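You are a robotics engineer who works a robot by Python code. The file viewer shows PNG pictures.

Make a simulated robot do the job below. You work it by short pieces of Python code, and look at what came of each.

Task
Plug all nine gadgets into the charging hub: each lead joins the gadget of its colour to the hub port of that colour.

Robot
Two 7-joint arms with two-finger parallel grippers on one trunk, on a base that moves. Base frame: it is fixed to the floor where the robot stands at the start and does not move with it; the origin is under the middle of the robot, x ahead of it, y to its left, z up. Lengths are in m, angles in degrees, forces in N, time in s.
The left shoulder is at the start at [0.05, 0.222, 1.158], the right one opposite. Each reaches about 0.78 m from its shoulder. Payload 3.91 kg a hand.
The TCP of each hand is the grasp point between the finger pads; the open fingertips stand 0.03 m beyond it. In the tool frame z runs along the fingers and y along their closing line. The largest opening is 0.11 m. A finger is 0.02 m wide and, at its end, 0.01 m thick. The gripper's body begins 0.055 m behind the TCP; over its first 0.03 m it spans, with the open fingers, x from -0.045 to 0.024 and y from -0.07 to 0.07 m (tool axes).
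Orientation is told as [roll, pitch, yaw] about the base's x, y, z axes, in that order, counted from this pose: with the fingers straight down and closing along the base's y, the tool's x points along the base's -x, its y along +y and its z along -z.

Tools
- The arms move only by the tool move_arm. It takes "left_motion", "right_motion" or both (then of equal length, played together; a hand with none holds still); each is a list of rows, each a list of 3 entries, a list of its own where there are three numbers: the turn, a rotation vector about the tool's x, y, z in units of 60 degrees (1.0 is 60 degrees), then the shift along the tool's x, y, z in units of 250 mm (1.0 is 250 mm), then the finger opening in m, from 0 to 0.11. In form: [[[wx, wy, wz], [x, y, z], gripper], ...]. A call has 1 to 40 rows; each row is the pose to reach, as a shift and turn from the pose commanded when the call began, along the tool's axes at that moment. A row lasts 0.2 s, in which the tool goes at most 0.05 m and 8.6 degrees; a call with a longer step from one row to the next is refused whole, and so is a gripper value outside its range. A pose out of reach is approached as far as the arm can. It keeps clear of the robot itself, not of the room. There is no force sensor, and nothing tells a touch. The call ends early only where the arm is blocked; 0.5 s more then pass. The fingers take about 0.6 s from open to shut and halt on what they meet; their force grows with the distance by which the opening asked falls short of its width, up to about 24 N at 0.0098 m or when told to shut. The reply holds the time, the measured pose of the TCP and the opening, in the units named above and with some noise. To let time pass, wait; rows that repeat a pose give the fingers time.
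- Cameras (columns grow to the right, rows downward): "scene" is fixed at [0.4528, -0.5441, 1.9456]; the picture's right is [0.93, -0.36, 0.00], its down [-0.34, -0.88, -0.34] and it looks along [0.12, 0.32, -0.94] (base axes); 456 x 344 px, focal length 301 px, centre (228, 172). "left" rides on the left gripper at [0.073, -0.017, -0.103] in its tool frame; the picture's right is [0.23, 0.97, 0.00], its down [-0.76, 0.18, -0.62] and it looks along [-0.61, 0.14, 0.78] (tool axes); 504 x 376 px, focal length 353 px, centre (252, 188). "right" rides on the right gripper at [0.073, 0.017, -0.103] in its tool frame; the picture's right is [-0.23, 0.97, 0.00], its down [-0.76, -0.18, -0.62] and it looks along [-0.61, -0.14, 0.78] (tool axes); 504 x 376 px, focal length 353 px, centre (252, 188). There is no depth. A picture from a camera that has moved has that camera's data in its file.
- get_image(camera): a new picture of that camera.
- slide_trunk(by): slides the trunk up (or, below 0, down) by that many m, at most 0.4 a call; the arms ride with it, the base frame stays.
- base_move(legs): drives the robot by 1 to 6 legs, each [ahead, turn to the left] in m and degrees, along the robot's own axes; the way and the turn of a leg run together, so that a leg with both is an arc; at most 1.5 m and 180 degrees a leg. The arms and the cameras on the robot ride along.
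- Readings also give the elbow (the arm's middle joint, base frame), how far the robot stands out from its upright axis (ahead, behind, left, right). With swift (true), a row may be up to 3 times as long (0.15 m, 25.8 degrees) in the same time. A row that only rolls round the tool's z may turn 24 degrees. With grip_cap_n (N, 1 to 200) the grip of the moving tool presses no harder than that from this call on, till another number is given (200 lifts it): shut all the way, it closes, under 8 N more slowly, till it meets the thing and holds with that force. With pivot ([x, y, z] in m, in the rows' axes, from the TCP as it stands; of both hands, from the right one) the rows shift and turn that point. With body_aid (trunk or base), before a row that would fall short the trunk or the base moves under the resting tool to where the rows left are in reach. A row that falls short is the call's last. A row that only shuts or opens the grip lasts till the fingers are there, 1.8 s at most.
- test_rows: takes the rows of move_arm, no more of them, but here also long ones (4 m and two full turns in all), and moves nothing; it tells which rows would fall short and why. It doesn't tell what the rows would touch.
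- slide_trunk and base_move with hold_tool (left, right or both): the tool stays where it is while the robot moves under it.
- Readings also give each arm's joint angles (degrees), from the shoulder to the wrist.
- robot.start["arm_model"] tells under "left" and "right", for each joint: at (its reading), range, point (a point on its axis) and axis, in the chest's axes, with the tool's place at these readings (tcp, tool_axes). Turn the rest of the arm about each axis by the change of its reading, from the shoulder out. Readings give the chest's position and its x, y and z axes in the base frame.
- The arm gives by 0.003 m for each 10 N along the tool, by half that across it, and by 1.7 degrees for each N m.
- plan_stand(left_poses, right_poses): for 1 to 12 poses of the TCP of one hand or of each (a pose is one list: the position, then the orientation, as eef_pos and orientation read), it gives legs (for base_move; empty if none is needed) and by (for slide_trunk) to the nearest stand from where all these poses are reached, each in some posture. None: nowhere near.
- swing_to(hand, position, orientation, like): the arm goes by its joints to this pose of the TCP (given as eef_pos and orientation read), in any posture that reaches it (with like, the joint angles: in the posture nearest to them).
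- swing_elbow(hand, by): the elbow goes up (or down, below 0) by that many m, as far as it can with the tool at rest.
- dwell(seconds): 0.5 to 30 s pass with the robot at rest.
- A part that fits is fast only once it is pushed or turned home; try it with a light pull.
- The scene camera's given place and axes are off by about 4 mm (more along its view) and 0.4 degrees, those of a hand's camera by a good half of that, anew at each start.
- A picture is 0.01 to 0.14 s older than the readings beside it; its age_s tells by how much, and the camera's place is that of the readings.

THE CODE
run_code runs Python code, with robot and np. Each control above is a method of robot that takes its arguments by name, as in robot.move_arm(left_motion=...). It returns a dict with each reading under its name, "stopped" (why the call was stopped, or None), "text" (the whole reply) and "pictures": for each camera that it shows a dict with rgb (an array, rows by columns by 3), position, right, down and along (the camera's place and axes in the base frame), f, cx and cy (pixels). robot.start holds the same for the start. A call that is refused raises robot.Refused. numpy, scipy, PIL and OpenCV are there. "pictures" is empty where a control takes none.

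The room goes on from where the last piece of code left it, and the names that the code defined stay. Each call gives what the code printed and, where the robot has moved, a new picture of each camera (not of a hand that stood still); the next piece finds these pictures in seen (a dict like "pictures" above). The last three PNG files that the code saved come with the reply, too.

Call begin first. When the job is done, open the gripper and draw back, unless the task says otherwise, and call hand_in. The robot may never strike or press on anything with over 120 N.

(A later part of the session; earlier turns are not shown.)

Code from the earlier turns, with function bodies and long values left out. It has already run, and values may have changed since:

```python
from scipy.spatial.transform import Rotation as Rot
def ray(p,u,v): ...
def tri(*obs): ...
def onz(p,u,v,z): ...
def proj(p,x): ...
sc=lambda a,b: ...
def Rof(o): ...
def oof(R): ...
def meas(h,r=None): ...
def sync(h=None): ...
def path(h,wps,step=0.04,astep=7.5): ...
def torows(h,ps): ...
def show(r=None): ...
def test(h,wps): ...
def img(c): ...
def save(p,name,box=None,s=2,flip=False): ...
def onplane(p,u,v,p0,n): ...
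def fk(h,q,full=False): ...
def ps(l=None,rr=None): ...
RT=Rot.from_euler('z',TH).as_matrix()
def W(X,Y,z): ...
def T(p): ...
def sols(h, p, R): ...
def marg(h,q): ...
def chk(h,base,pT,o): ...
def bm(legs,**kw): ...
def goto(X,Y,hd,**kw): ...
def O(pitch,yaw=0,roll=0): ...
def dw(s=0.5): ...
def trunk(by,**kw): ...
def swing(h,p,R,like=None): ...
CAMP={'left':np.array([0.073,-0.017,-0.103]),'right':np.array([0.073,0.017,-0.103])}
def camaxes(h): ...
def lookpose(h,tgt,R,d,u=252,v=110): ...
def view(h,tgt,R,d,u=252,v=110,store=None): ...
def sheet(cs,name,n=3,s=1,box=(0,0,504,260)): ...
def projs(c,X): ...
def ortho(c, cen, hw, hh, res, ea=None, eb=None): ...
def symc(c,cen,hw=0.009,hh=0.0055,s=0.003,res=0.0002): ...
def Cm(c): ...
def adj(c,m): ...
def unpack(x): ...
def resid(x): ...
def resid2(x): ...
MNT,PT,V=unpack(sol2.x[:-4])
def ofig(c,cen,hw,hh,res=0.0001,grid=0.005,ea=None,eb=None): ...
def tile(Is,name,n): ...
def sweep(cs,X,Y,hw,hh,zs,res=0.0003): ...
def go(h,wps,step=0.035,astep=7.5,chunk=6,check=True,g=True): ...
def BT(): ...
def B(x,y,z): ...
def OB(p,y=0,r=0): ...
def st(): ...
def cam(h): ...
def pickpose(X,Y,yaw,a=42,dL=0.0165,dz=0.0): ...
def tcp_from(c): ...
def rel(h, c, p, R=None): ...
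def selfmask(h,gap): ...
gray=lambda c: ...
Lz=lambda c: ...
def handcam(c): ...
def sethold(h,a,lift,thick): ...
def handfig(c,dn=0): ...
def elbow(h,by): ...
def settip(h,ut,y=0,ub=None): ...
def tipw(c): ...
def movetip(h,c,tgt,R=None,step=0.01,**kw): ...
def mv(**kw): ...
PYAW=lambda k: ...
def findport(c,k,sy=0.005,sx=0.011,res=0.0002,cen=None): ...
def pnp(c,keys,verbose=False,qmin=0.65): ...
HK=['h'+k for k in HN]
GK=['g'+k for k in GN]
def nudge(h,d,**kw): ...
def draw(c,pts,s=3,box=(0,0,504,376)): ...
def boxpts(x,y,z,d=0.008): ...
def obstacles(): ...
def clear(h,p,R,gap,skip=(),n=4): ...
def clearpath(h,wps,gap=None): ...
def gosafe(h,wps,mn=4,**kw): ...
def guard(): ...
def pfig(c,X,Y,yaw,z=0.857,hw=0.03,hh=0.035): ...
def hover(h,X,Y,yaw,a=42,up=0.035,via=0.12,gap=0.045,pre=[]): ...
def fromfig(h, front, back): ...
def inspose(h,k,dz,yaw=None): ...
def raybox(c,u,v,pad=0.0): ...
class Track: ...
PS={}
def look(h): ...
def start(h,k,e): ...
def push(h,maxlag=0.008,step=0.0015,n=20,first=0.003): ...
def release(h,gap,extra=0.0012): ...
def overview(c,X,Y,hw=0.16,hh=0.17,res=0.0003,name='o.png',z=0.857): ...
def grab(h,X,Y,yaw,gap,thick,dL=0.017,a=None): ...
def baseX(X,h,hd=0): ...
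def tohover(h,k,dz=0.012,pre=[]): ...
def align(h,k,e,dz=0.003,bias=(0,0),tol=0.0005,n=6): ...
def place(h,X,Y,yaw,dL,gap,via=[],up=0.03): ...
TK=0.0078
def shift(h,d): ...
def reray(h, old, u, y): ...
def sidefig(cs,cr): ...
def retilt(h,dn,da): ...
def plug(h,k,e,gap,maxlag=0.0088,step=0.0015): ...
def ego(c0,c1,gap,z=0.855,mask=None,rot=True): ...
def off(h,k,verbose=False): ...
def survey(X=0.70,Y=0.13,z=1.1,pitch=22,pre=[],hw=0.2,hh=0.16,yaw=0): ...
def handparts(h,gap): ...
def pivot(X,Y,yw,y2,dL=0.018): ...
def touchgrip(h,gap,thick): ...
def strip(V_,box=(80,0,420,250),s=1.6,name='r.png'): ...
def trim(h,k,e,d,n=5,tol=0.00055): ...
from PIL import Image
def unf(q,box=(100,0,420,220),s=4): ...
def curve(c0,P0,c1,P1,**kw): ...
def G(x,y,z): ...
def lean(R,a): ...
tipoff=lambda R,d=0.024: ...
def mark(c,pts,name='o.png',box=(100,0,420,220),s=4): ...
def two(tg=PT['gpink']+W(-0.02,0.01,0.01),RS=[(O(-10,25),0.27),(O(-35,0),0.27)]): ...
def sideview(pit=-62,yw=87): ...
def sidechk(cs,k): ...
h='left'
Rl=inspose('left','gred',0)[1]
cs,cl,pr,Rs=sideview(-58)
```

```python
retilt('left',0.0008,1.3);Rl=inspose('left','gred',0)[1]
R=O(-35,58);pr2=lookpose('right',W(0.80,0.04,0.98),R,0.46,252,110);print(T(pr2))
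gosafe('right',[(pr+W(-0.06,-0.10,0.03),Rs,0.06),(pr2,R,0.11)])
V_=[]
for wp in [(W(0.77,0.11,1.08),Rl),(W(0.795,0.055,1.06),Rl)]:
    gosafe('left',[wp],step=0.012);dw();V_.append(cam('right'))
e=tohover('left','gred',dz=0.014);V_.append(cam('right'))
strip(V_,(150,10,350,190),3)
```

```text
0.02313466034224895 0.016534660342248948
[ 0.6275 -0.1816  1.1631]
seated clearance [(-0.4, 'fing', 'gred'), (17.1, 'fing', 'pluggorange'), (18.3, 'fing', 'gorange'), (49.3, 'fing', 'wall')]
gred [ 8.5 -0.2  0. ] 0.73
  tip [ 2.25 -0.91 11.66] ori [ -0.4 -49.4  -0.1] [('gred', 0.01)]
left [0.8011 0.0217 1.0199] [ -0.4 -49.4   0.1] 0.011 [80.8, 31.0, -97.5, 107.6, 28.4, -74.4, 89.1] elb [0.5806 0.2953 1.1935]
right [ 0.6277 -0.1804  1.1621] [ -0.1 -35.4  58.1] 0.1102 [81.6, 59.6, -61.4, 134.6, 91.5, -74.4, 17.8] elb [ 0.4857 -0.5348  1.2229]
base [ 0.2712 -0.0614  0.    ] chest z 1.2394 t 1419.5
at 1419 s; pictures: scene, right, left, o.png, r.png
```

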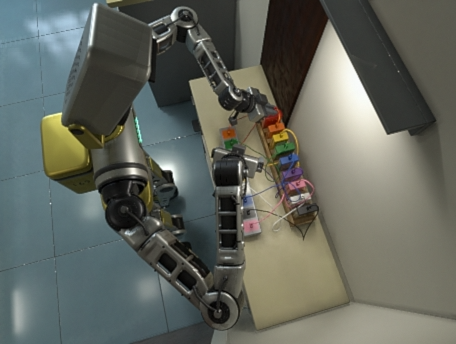

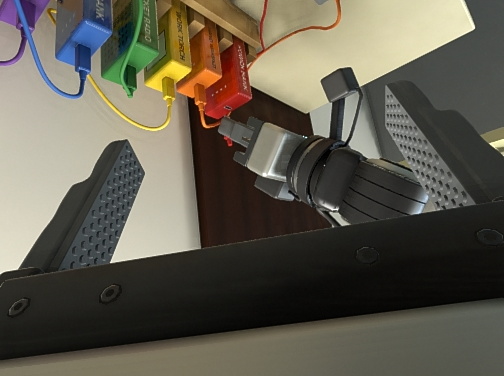

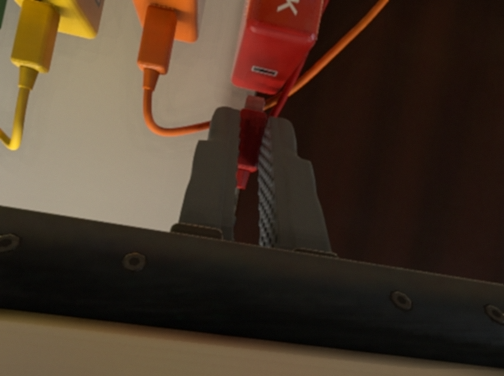

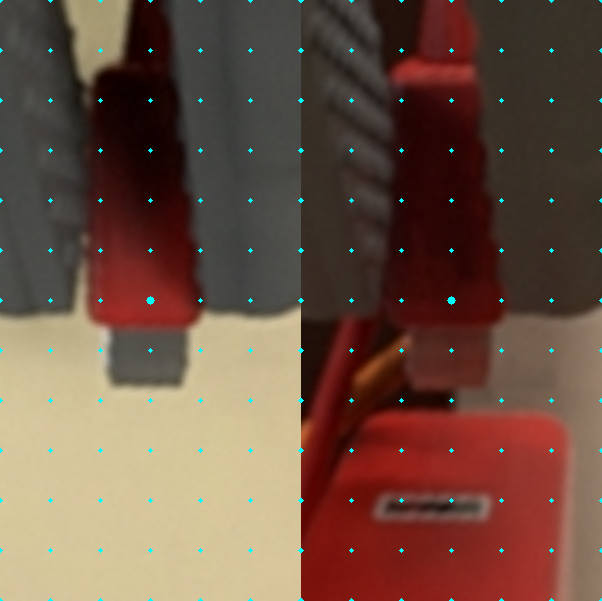

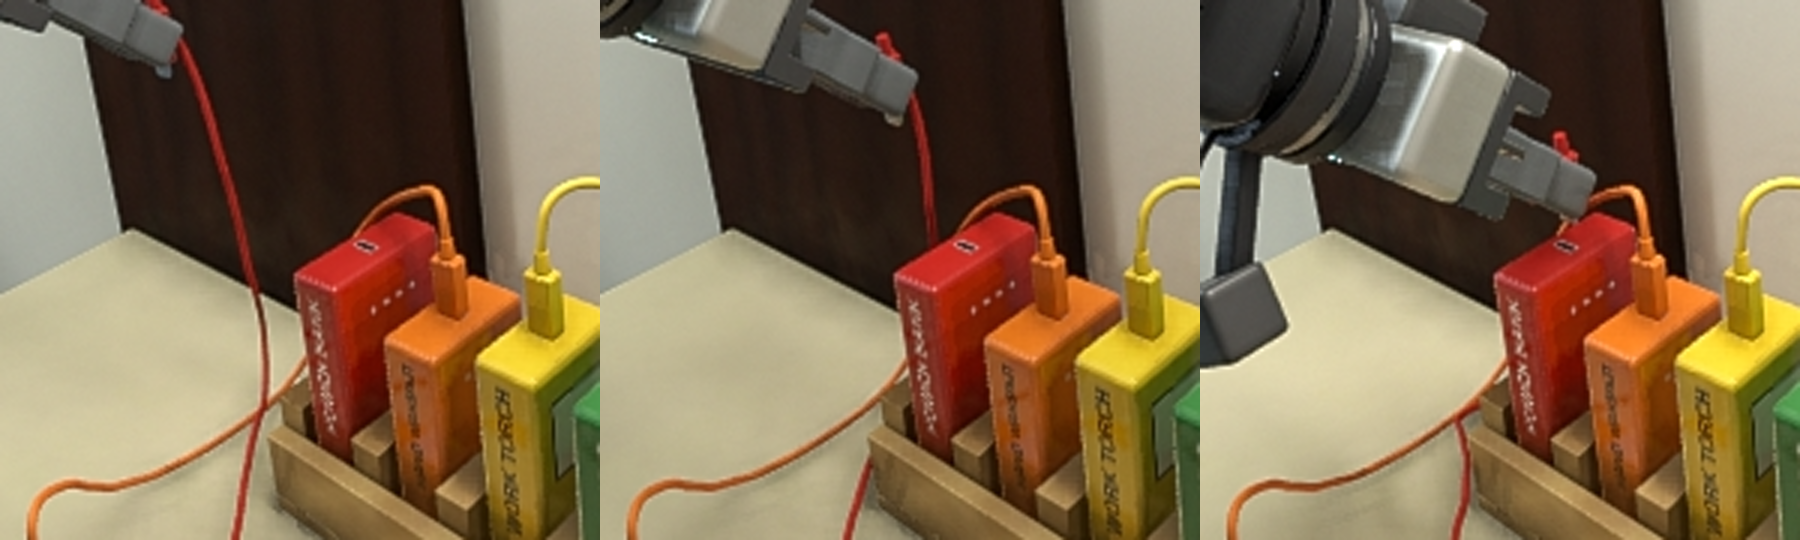

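```python
e,d=align('left','gred',e)
e,d=trim('left','gred',e,d)
sheet([e],'r.png',1,7,(190,30,320,150))
cs=cam('right');save(cs,'s.png',(190,80,270,150),10,True)
```

```text
tip [-0.88  0.54  4.48] ori [  0.4 -49.5  -0.6] [('gred', 0.01)]
  tip [-1.29  0.56  3.54] ori [  0.4 -49.4  -0.6] [('gred', 0.0)]
  tip [-0.24  0.18  3.58] ori [  0.4 -49.4  -0.6] [('gred', 0.0)]
at 1423 s; pictures: scene, left, r.png, s.png
```

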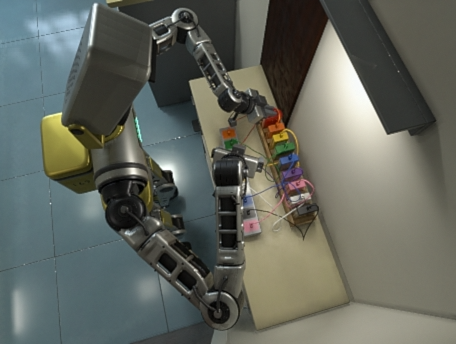

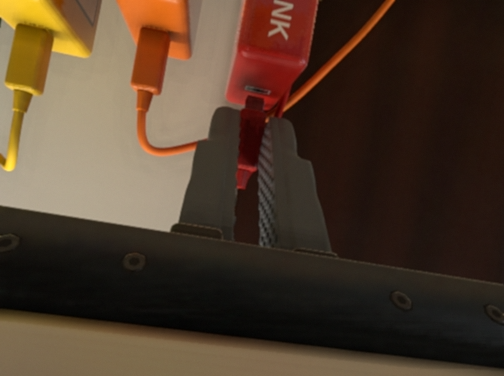

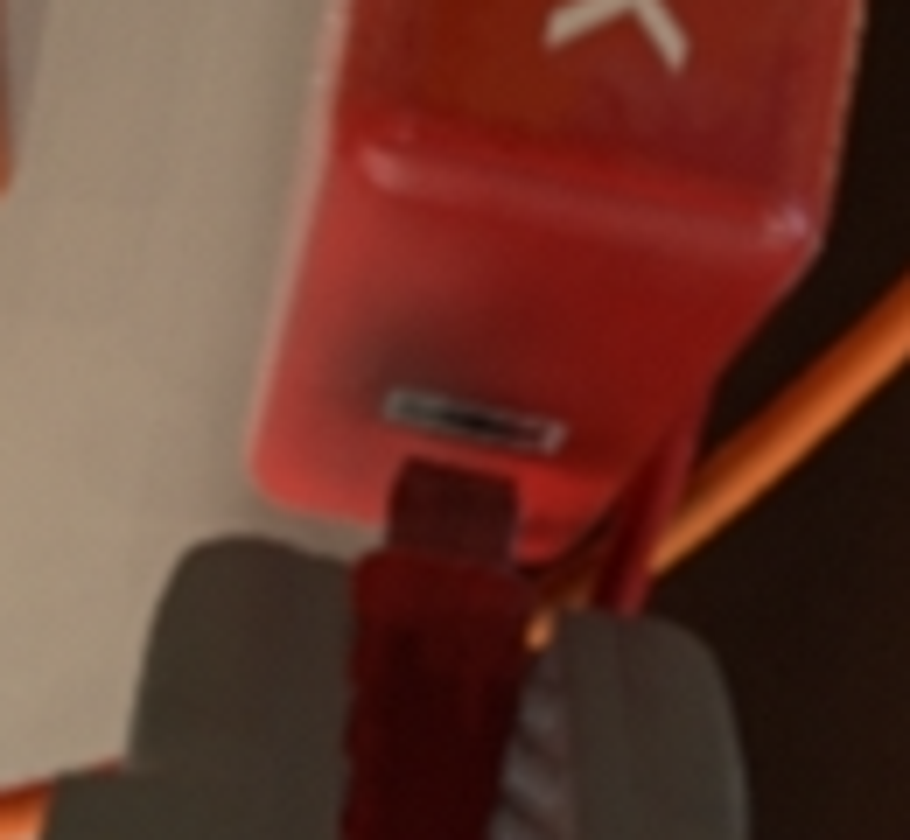

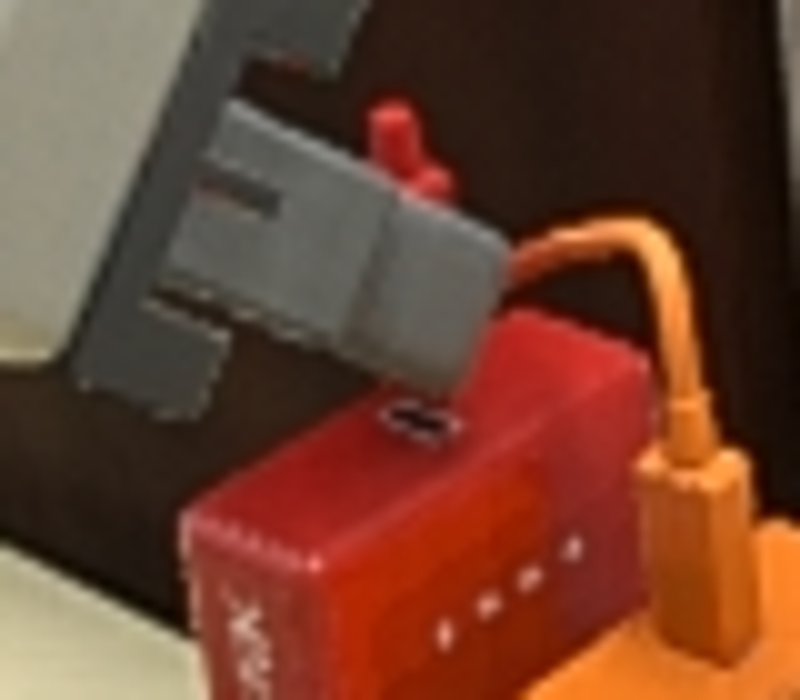

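```python
ok=plug('left','gred',e,0.019,step=0.0013)
```

```text
cmd 1.1 tip [-0.29  0.32  1.94] ori [  0.1 -49.6  -0.4] 29
  cmd -0.2 tip [0.06 0.22 1.15] ori [  0.1 -49.6  -0.4] 39
  cmd -1.5 tip [0.32 0.22 0.3 ] ori [  0.1 -49.7  -0.4] 8
  cmd -2.8 tip [0.14 0.12 0.03] ori [  0.2 -49.7  -0.5] 38
  cmd -4.1 tip [ 0.12  0.13 -0.17] ori [  0.2 -49.9  -0.5] 22
  cmd -5.4 tip [ 0.15  0.02 -0.55] ori [  0.1 -50.   -0.4] 30
depth 0.55 of 6.6 lag 4.9 False
at 1425 s; pictures: scene, left, r.png
```

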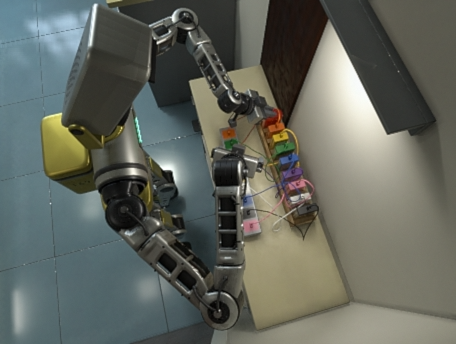

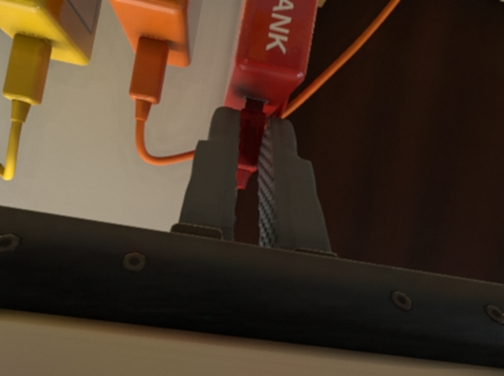

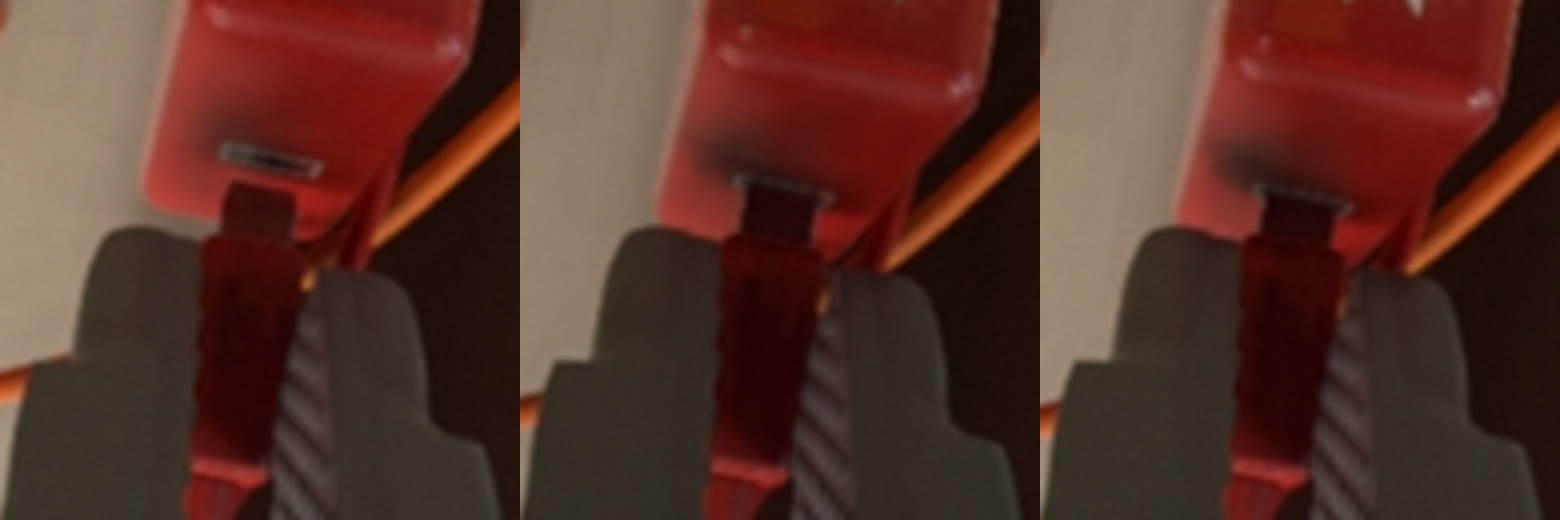

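```python
for i in range(4): shift('left',[0,0,-0.0013])
sheet(PS['left']['log'][-4:],'r.png',4,5,(215,60,295,150))
```

```text
cmd -6.7 tip [-0.32 -0.04 -1.59] ori [  0.3 -50.2  -0.4] 42
  cmd -8.0 tip [ 0.   -0.19 -1.67] ori [  0.3 -50.2  -0.4] 45
  cmd -9.3 tip [-0.21 -0.33 -2.03] ori [  0.3 -50.4  -0.4] 38
  cmd -10.6 tip [-0.09 -0.38 -2.41] ori [  0.3 -50.4  -0.5] 36
at 1427 s; pictures: scene, r.png
```

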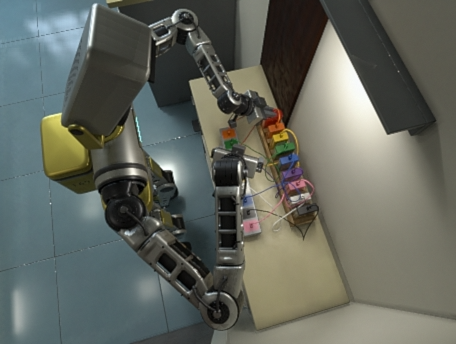

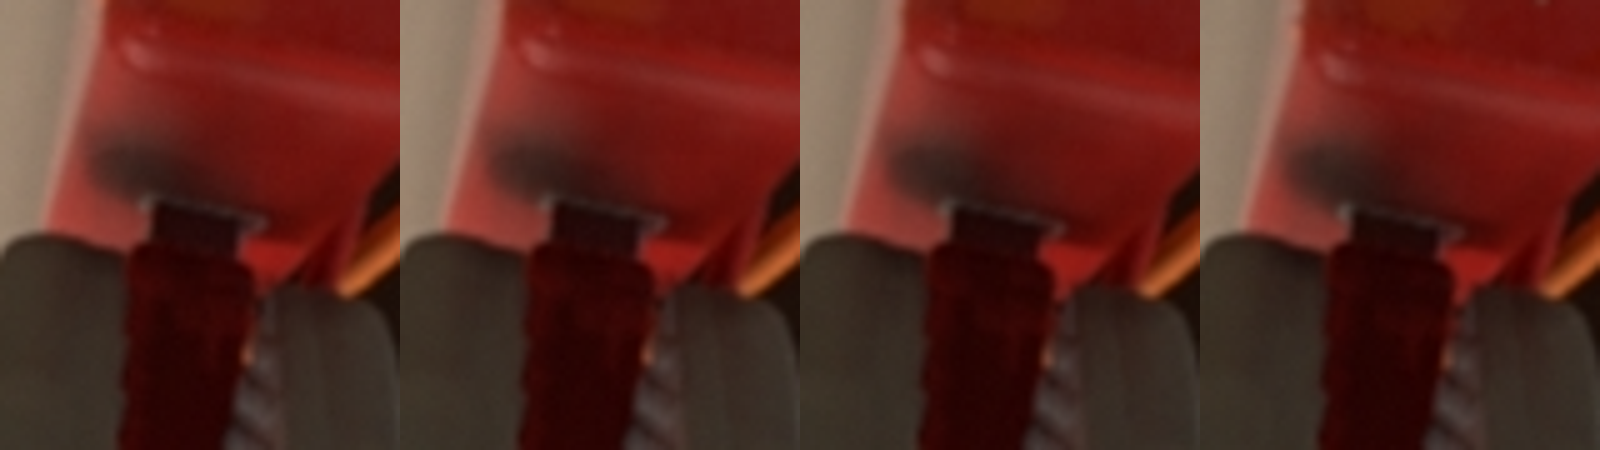

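```python
for i in range(5):
    d=shift('left',[0,0,-0.0013])
    if d[2]-PS['left']['zc']>0.0108: break
sheet(PS['left']['log'][-4:],'r.png',4,5,(215,60,295,150))
```

```text
cmd -11.9 tip [-0.76 -0.   -5.5 ] ori [  0.3 -50.3  -0.4] 32
  cmd -13.2 tip [-0.92 -0.   -5.58] ori [  0.3 -50.4  -0.5] 26
  cmd -14.5 tip [-0.13 -0.23 -5.86] ori [  0.2 -50.2  -0.6] 25
  cmd -15.8 tip [-0.26 -0.33 -5.73] ori [  0.3 -50.8  -0.5] 28
  cmd -17.1 tip [-1.12 -0.11 -5.67] ori [  0.3 -50.7  -0.5] 36
at 1429 s; pictures: scene, left, r.png
```

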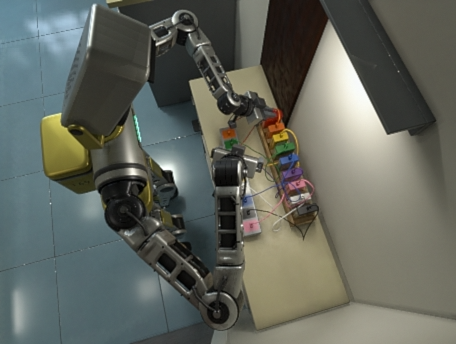

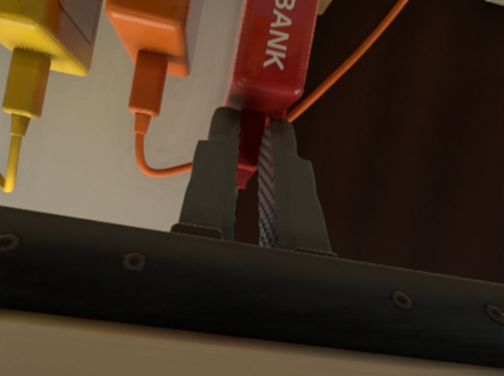

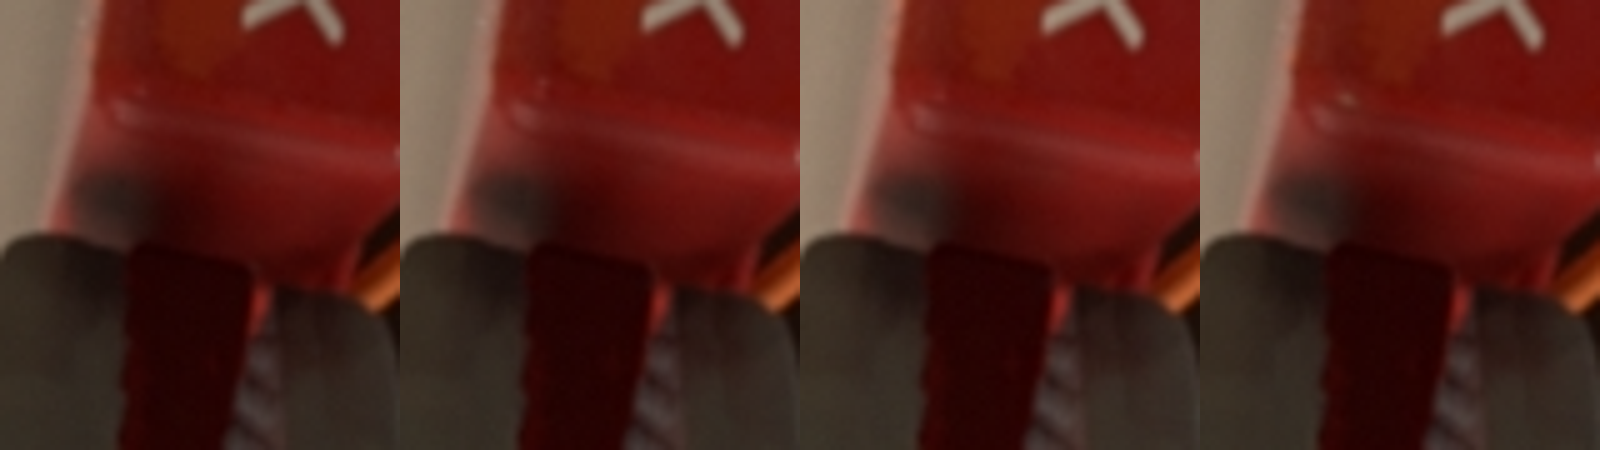

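```python
PS['left']['zc']+=0.0015
release('left',0.019,0)
gosafe('left',[(W(0.72,0.04,1.10),O(-45,0)),(W(0.66,0.15,1.16),O(-10,0)),(W(0.62,0.25,1.18),O(0,0))],step=0.025);st()
```

```text
cmd -7.9 tip [ 0.08 -0.43 -5.9 ] ori [  0.3 -50.2  -0.5] 27
left [0.618  0.2497 1.1791] [-0.1 -0.3 -0.1] 0.0194 [99.1, 72.1, -73.6, 117.1, 104.4, -110.4, 47.8] elb [0.4245 0.4361 1.2653]
right [ 0.6278 -0.181   1.1634] [ -0.1 -35.   58.1] 0.1102 [82.0, 59.4, -61.9, 134.5, 91.5, -74.6, 17.9] elb [ 0.4853 -0.5348  1.225 ]
base [ 0.2712 -0.0613  0.    ] chest z 1.2387 t 1437.8
at 1438 s; pictures: scene, left, r.png
```

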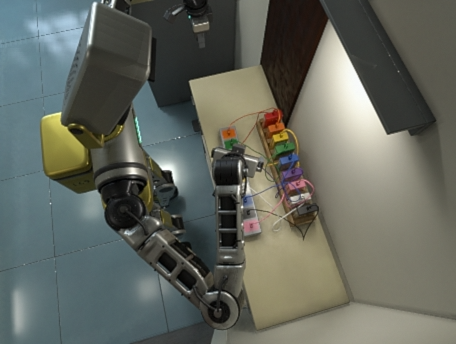

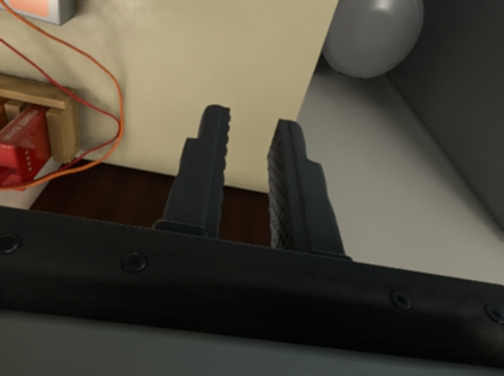

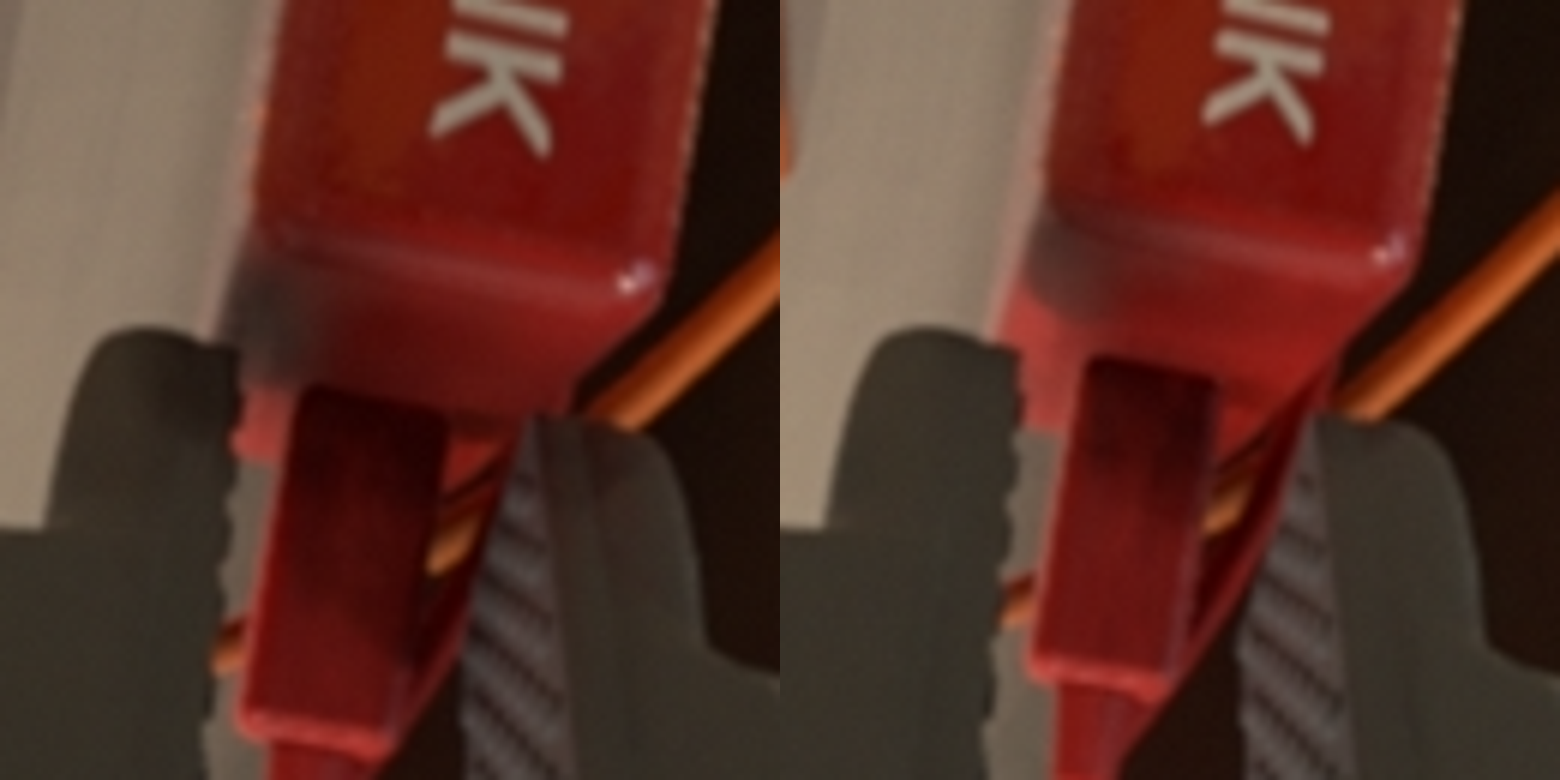

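```python
gosafe('right',[(B(0.34,-0.26,1.17),OB(-10),0.11)])
baseX(0.12,None);st()
VG=[]
for Y,z in [(-0.001,0.965),(-0.093,0.968),(-0.186,0.962),(-0.278,0.95),(-0.33,0.962)]:
    tg=W(0.823,Y,z);R=O(-64,0);p=lookpose('right',tg,R,0.25,252,62)
    cp=T(p+R@CAMP['right']);print(T(p),cp,clear('right',p,R,0.11,n=1),test('right',[(p+[0,0,0.05],R,0.11),(p,R)]))
```

```text
left [0.4657 0.2473 1.1793] [-0.1 -0.3  0. ] 0.0194 [99.1, 71.9, -73.6, 117.0, 104.4, -110.5, 47.9] elb [0.2723 0.4351 1.2613]
right [ 0.4576 -0.3218  1.1701] [  0.2 -10.3   0. ] 0.1102 [90.7, 68.3, -63.2, 129.7, 98.9, -105.9, 62.2] elb [ 0.2943 -0.5551  1.2507]
base [ 0.1138 -0.0654  0.2   ] chest z 1.2391 t 1442.0
[0.7004 0.0003 1.0184] [0.5759 0.0173 0.9979] [(70.7, 'fing', 'gyellow')] every row is in reach
[ 0.7004 -0.0917  1.0214] [ 0.5759 -0.0747  1.0009] [(69.4, 'fing', 'gblue')] every row is in reach
[ 0.7004 -0.1847  1.0154] [ 0.5759 -0.1677  0.9949] [(66.9, 'fing', 'ggreen')] every row is in reach
[ 0.7004 -0.2767  1.0034] [ 0.5759 -0.2597  0.9829] [(59.9, 'fing', 'gblack')] every row is in reach
[ 0.7004 -0.3287  1.0154] [ 0.5759 -0.3117  0.9949] [(69.1, 'fing', 'gblack')] every row is in reach
at 1442 s; pictures: scene, right, left
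```

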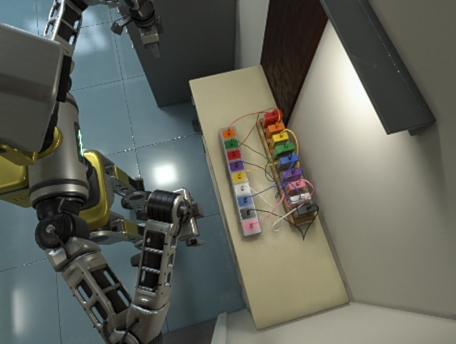

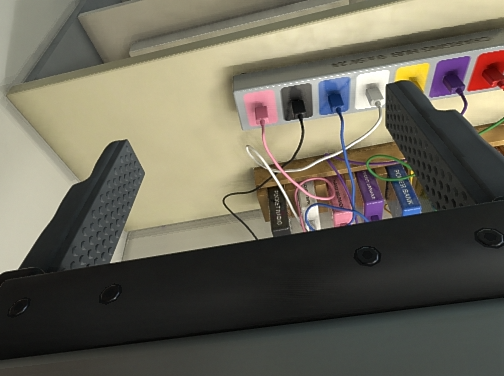

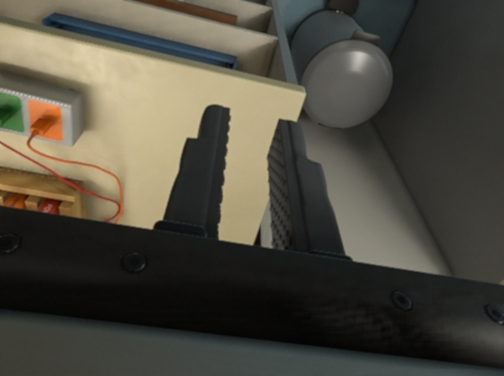

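```python
R=O(-64,0);VG=[]
gosafe('right',[(W(0.62,-0.33,1.12),O(-45,0),0.11),(W(0.70,-0.325,1.06),R)],step=0.025)
for Y in (-0.325,-0.235,-0.14,-0.05,0.0):
    gosafe('right',[(W(0.70,Y,1.02),R)],step=0.02);dw();VG.append(cam('right'))
gosafe('right',[(W(0.64,-0.03,1.08),O(-55,0))],step=0.025)
def front(c,k,hw=0.016,hh=0.026,res=0.00011,dx=-0.004):
    Ry=Rot.from_euler('z',PYAW(k),degrees=True).as_matrix()
    return np.clip(ortho(c,PT[k]+RT@(Ry@np.array([dx,0,0]))+[0,0,0.012],hw,hh,res,-RT@Ry@np.array([0,1.,0]),np.array([0,0,-1.])),0,255).astype(np.uint8)
def best(V,k): return min(V,key=lambda c:abs(T(c['position']-PT[k])[1]-0.0))
Is=[front(best(VG,k),k) for k in GK]
print(GK);tile(Is+[Is[0]*0],'o.png',5)
for i,j in enumerate((3,1)): Image.fromarray(VG[j]['rgb']).crop((110,0,400,150)).resize((1450,750),Image.LANCZOS).rotate(180).save(f'v{i}.png')
```

```text
['gred', 'gorange', 'gyellow', 'ggreen', 'gblue', 'gpurple', 'gpink', 'gwhite', 'gblack']
at 1456 s; pictures: scene, right, o.png, v0.png, v1.png
```

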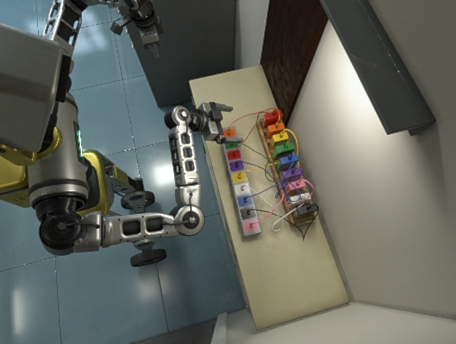

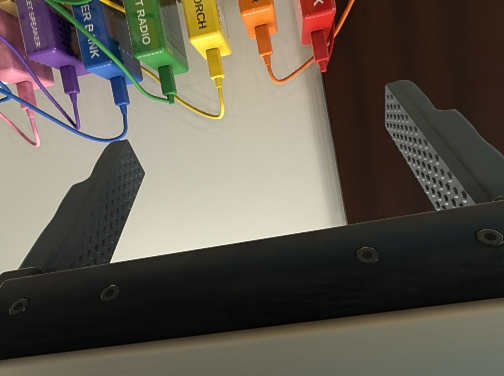

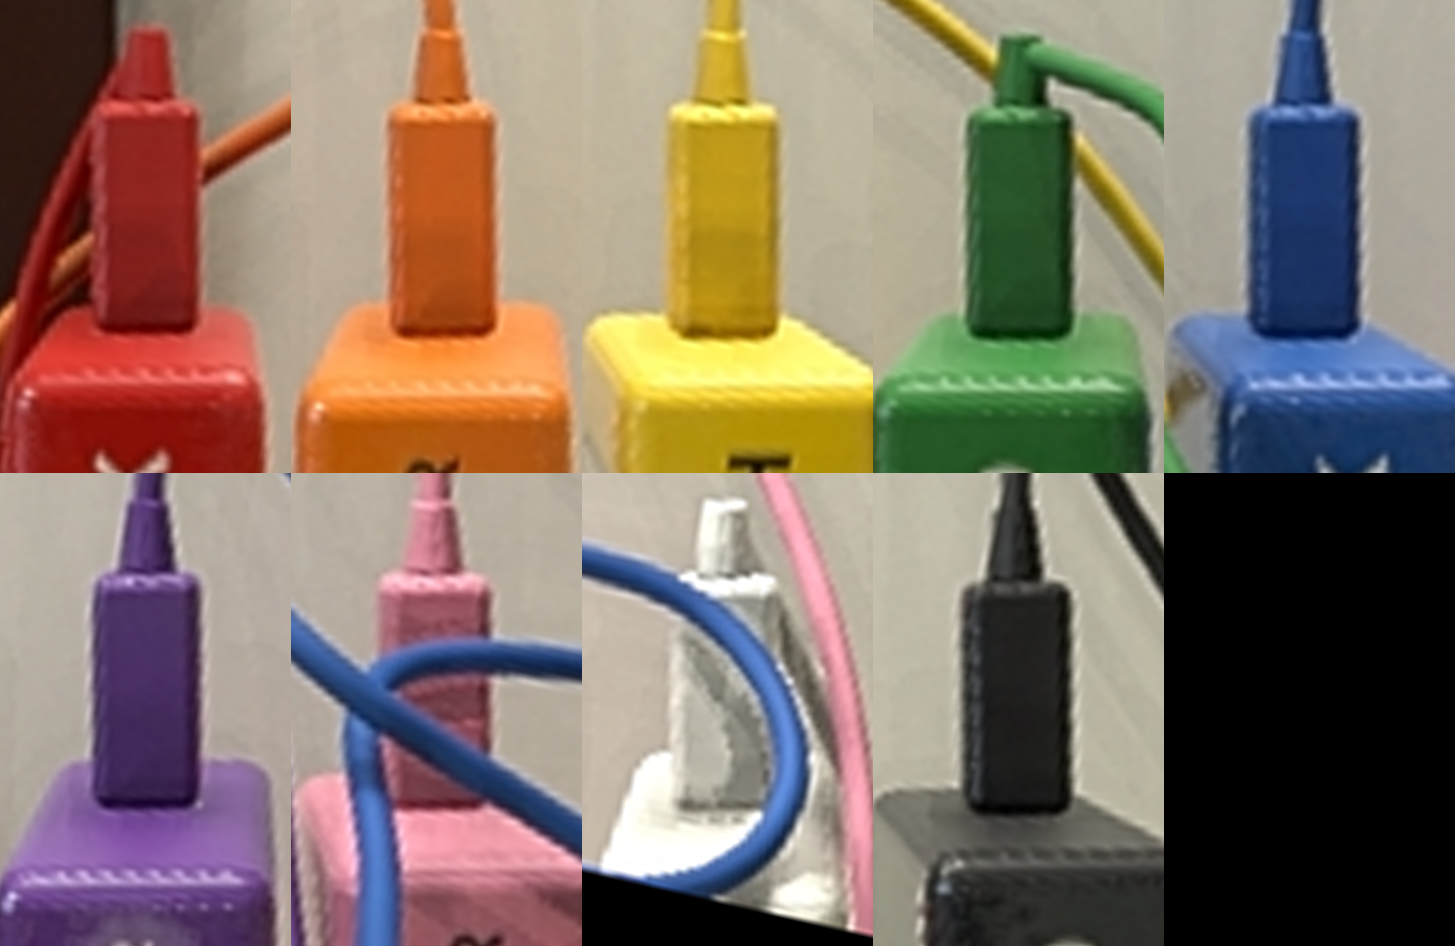

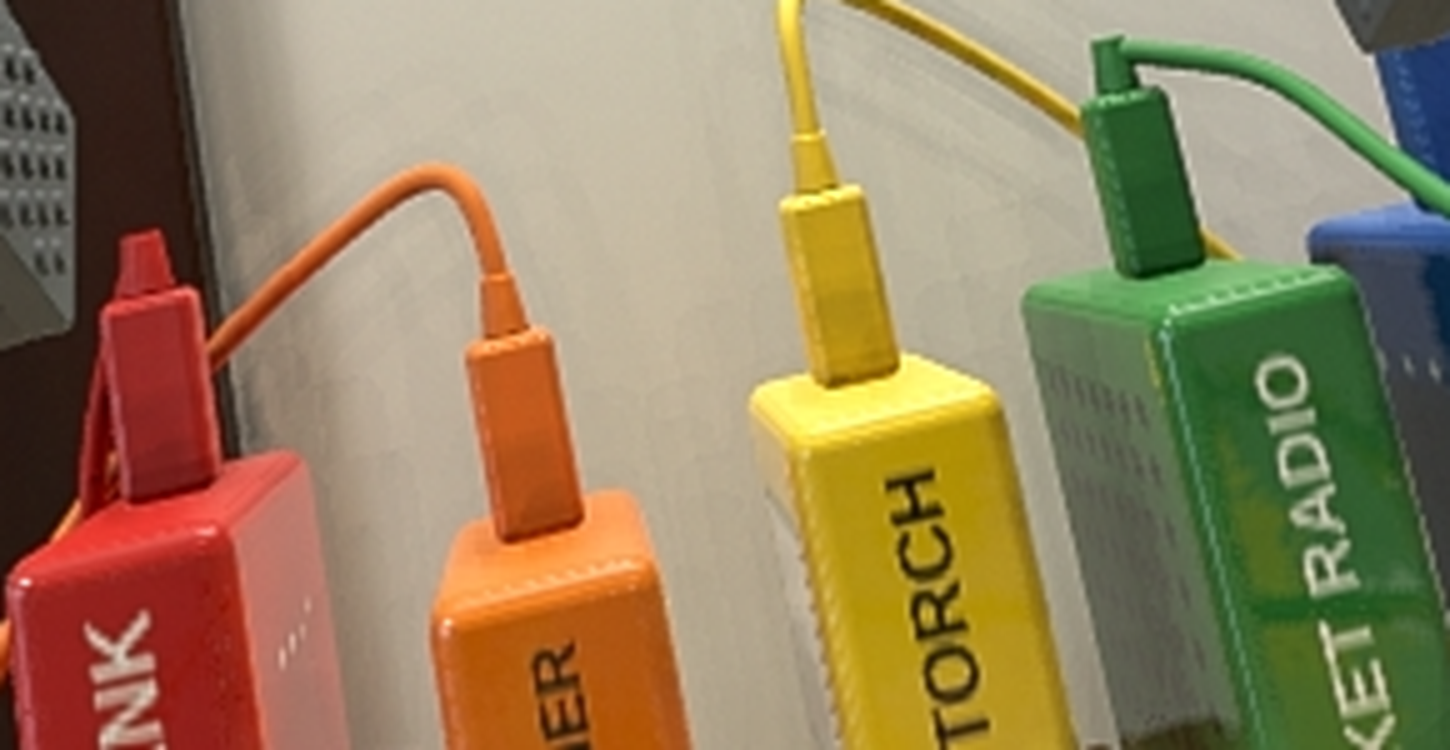

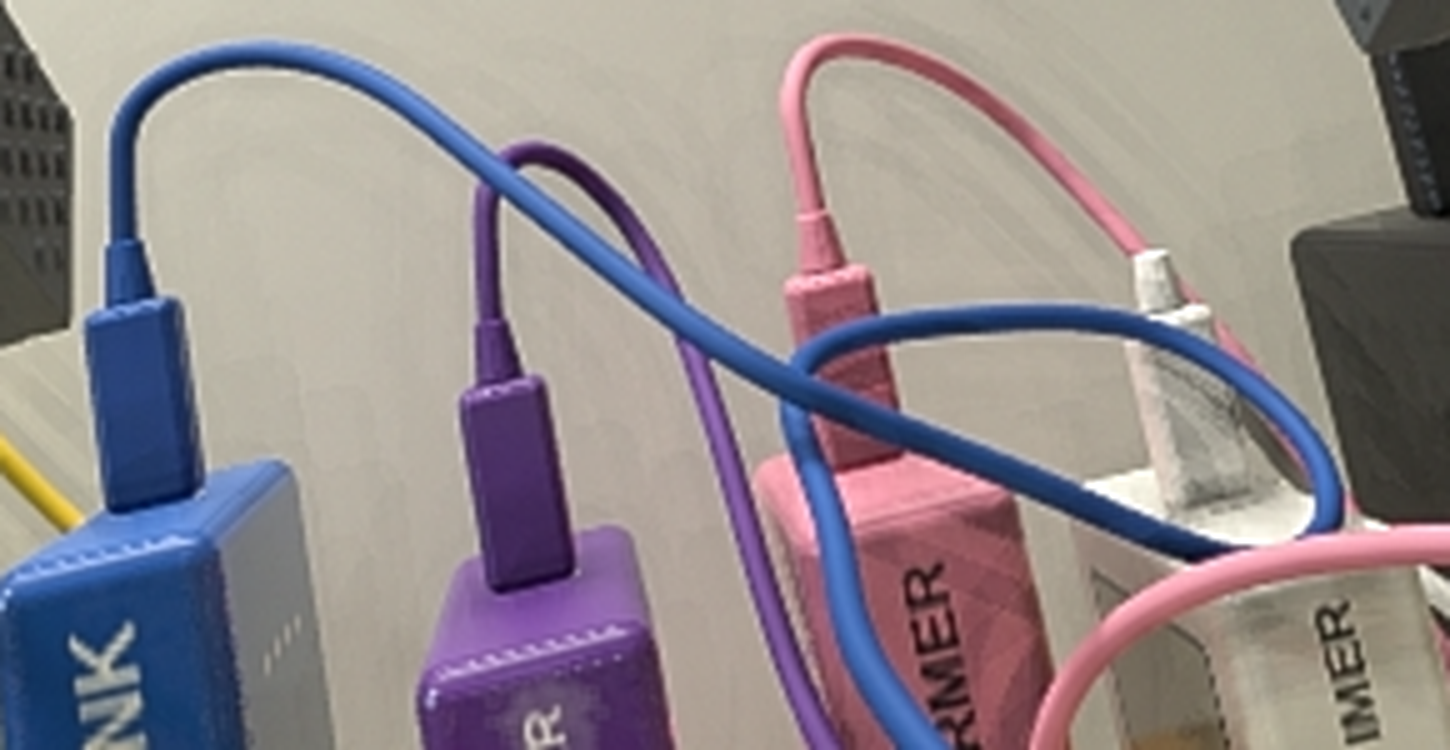

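```python
gosafe('right',[(W(0.55,-0.2,1.12),O(-40,0)),(B(0.42,-0.24,1.12),OB(-40))],step=0.03)
baseX(0.0,None);st()
R=O(-62,-3);VH=[]
wps=[(W(0.53,Y,0.955),R) for Y in (-0.31,-0.215,-0.12,-0.03)]
print(test('right',[(W(0.52,-0.31,1.02),R)]+wps),[clear('right',p,R,0.11,n=1) for p,R in wps])
gosafe('right',[(W(0.52,-0.31,1.02),R)],step=0.025)
for wp in wps:
    gosafe('right',[wp],step=0.025);dw();VH.append(cam('right'))
gosafe('right',[(W(0.48,-0.08,1.05),O(-50,0))],step=0.025)
Is=[front(best(VH,k),k) for k in HK];print(HK);tile(Is+[Is[0]*0],'o.png',5)
for i,j in enumerate((3,1)): Image.fromarray(VH[j]['rgb']).crop((80,0,430,170)).resize((1400,680),Image.LANCZOS).rotate(180).save(f'v{i}.png')
```

```text
left [0.3509 0.2466 1.1804] [-0.1 -0.3 -0.1] 0.0194 [99.2, 71.9, -73.6, 116.9, 104.5, -110.6, 47.9] elb [0.1556 0.4346 1.2663]
right [ 0.42   -0.3051  1.1212] [  0.2 -39.9  -0.2] 0.1102 [57.9, 64.5, -47.3, 137.3, 54.0, -91.1, 61.7] elb [ 0.1785 -0.5502  1.1759]
base [-0.0034 -0.0661 -0.2   ] chest z 1.2394 t 1460.3
every row is in reach [[(68.7, 'fing', 'hub')], [(73.0, 'fing', 'hub')], [(77.5, 'fing', 'hub')], [(81.9, 'fing', 'hub')]]
['horange', 'hgreen', 'hred', 'hpurple', 'hyellow', 'hwhite', 'hblue', 'hblack', 'hpink']
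at 1470 s; pictures: scene, right, left, o.png, v0.png, v1.png
```

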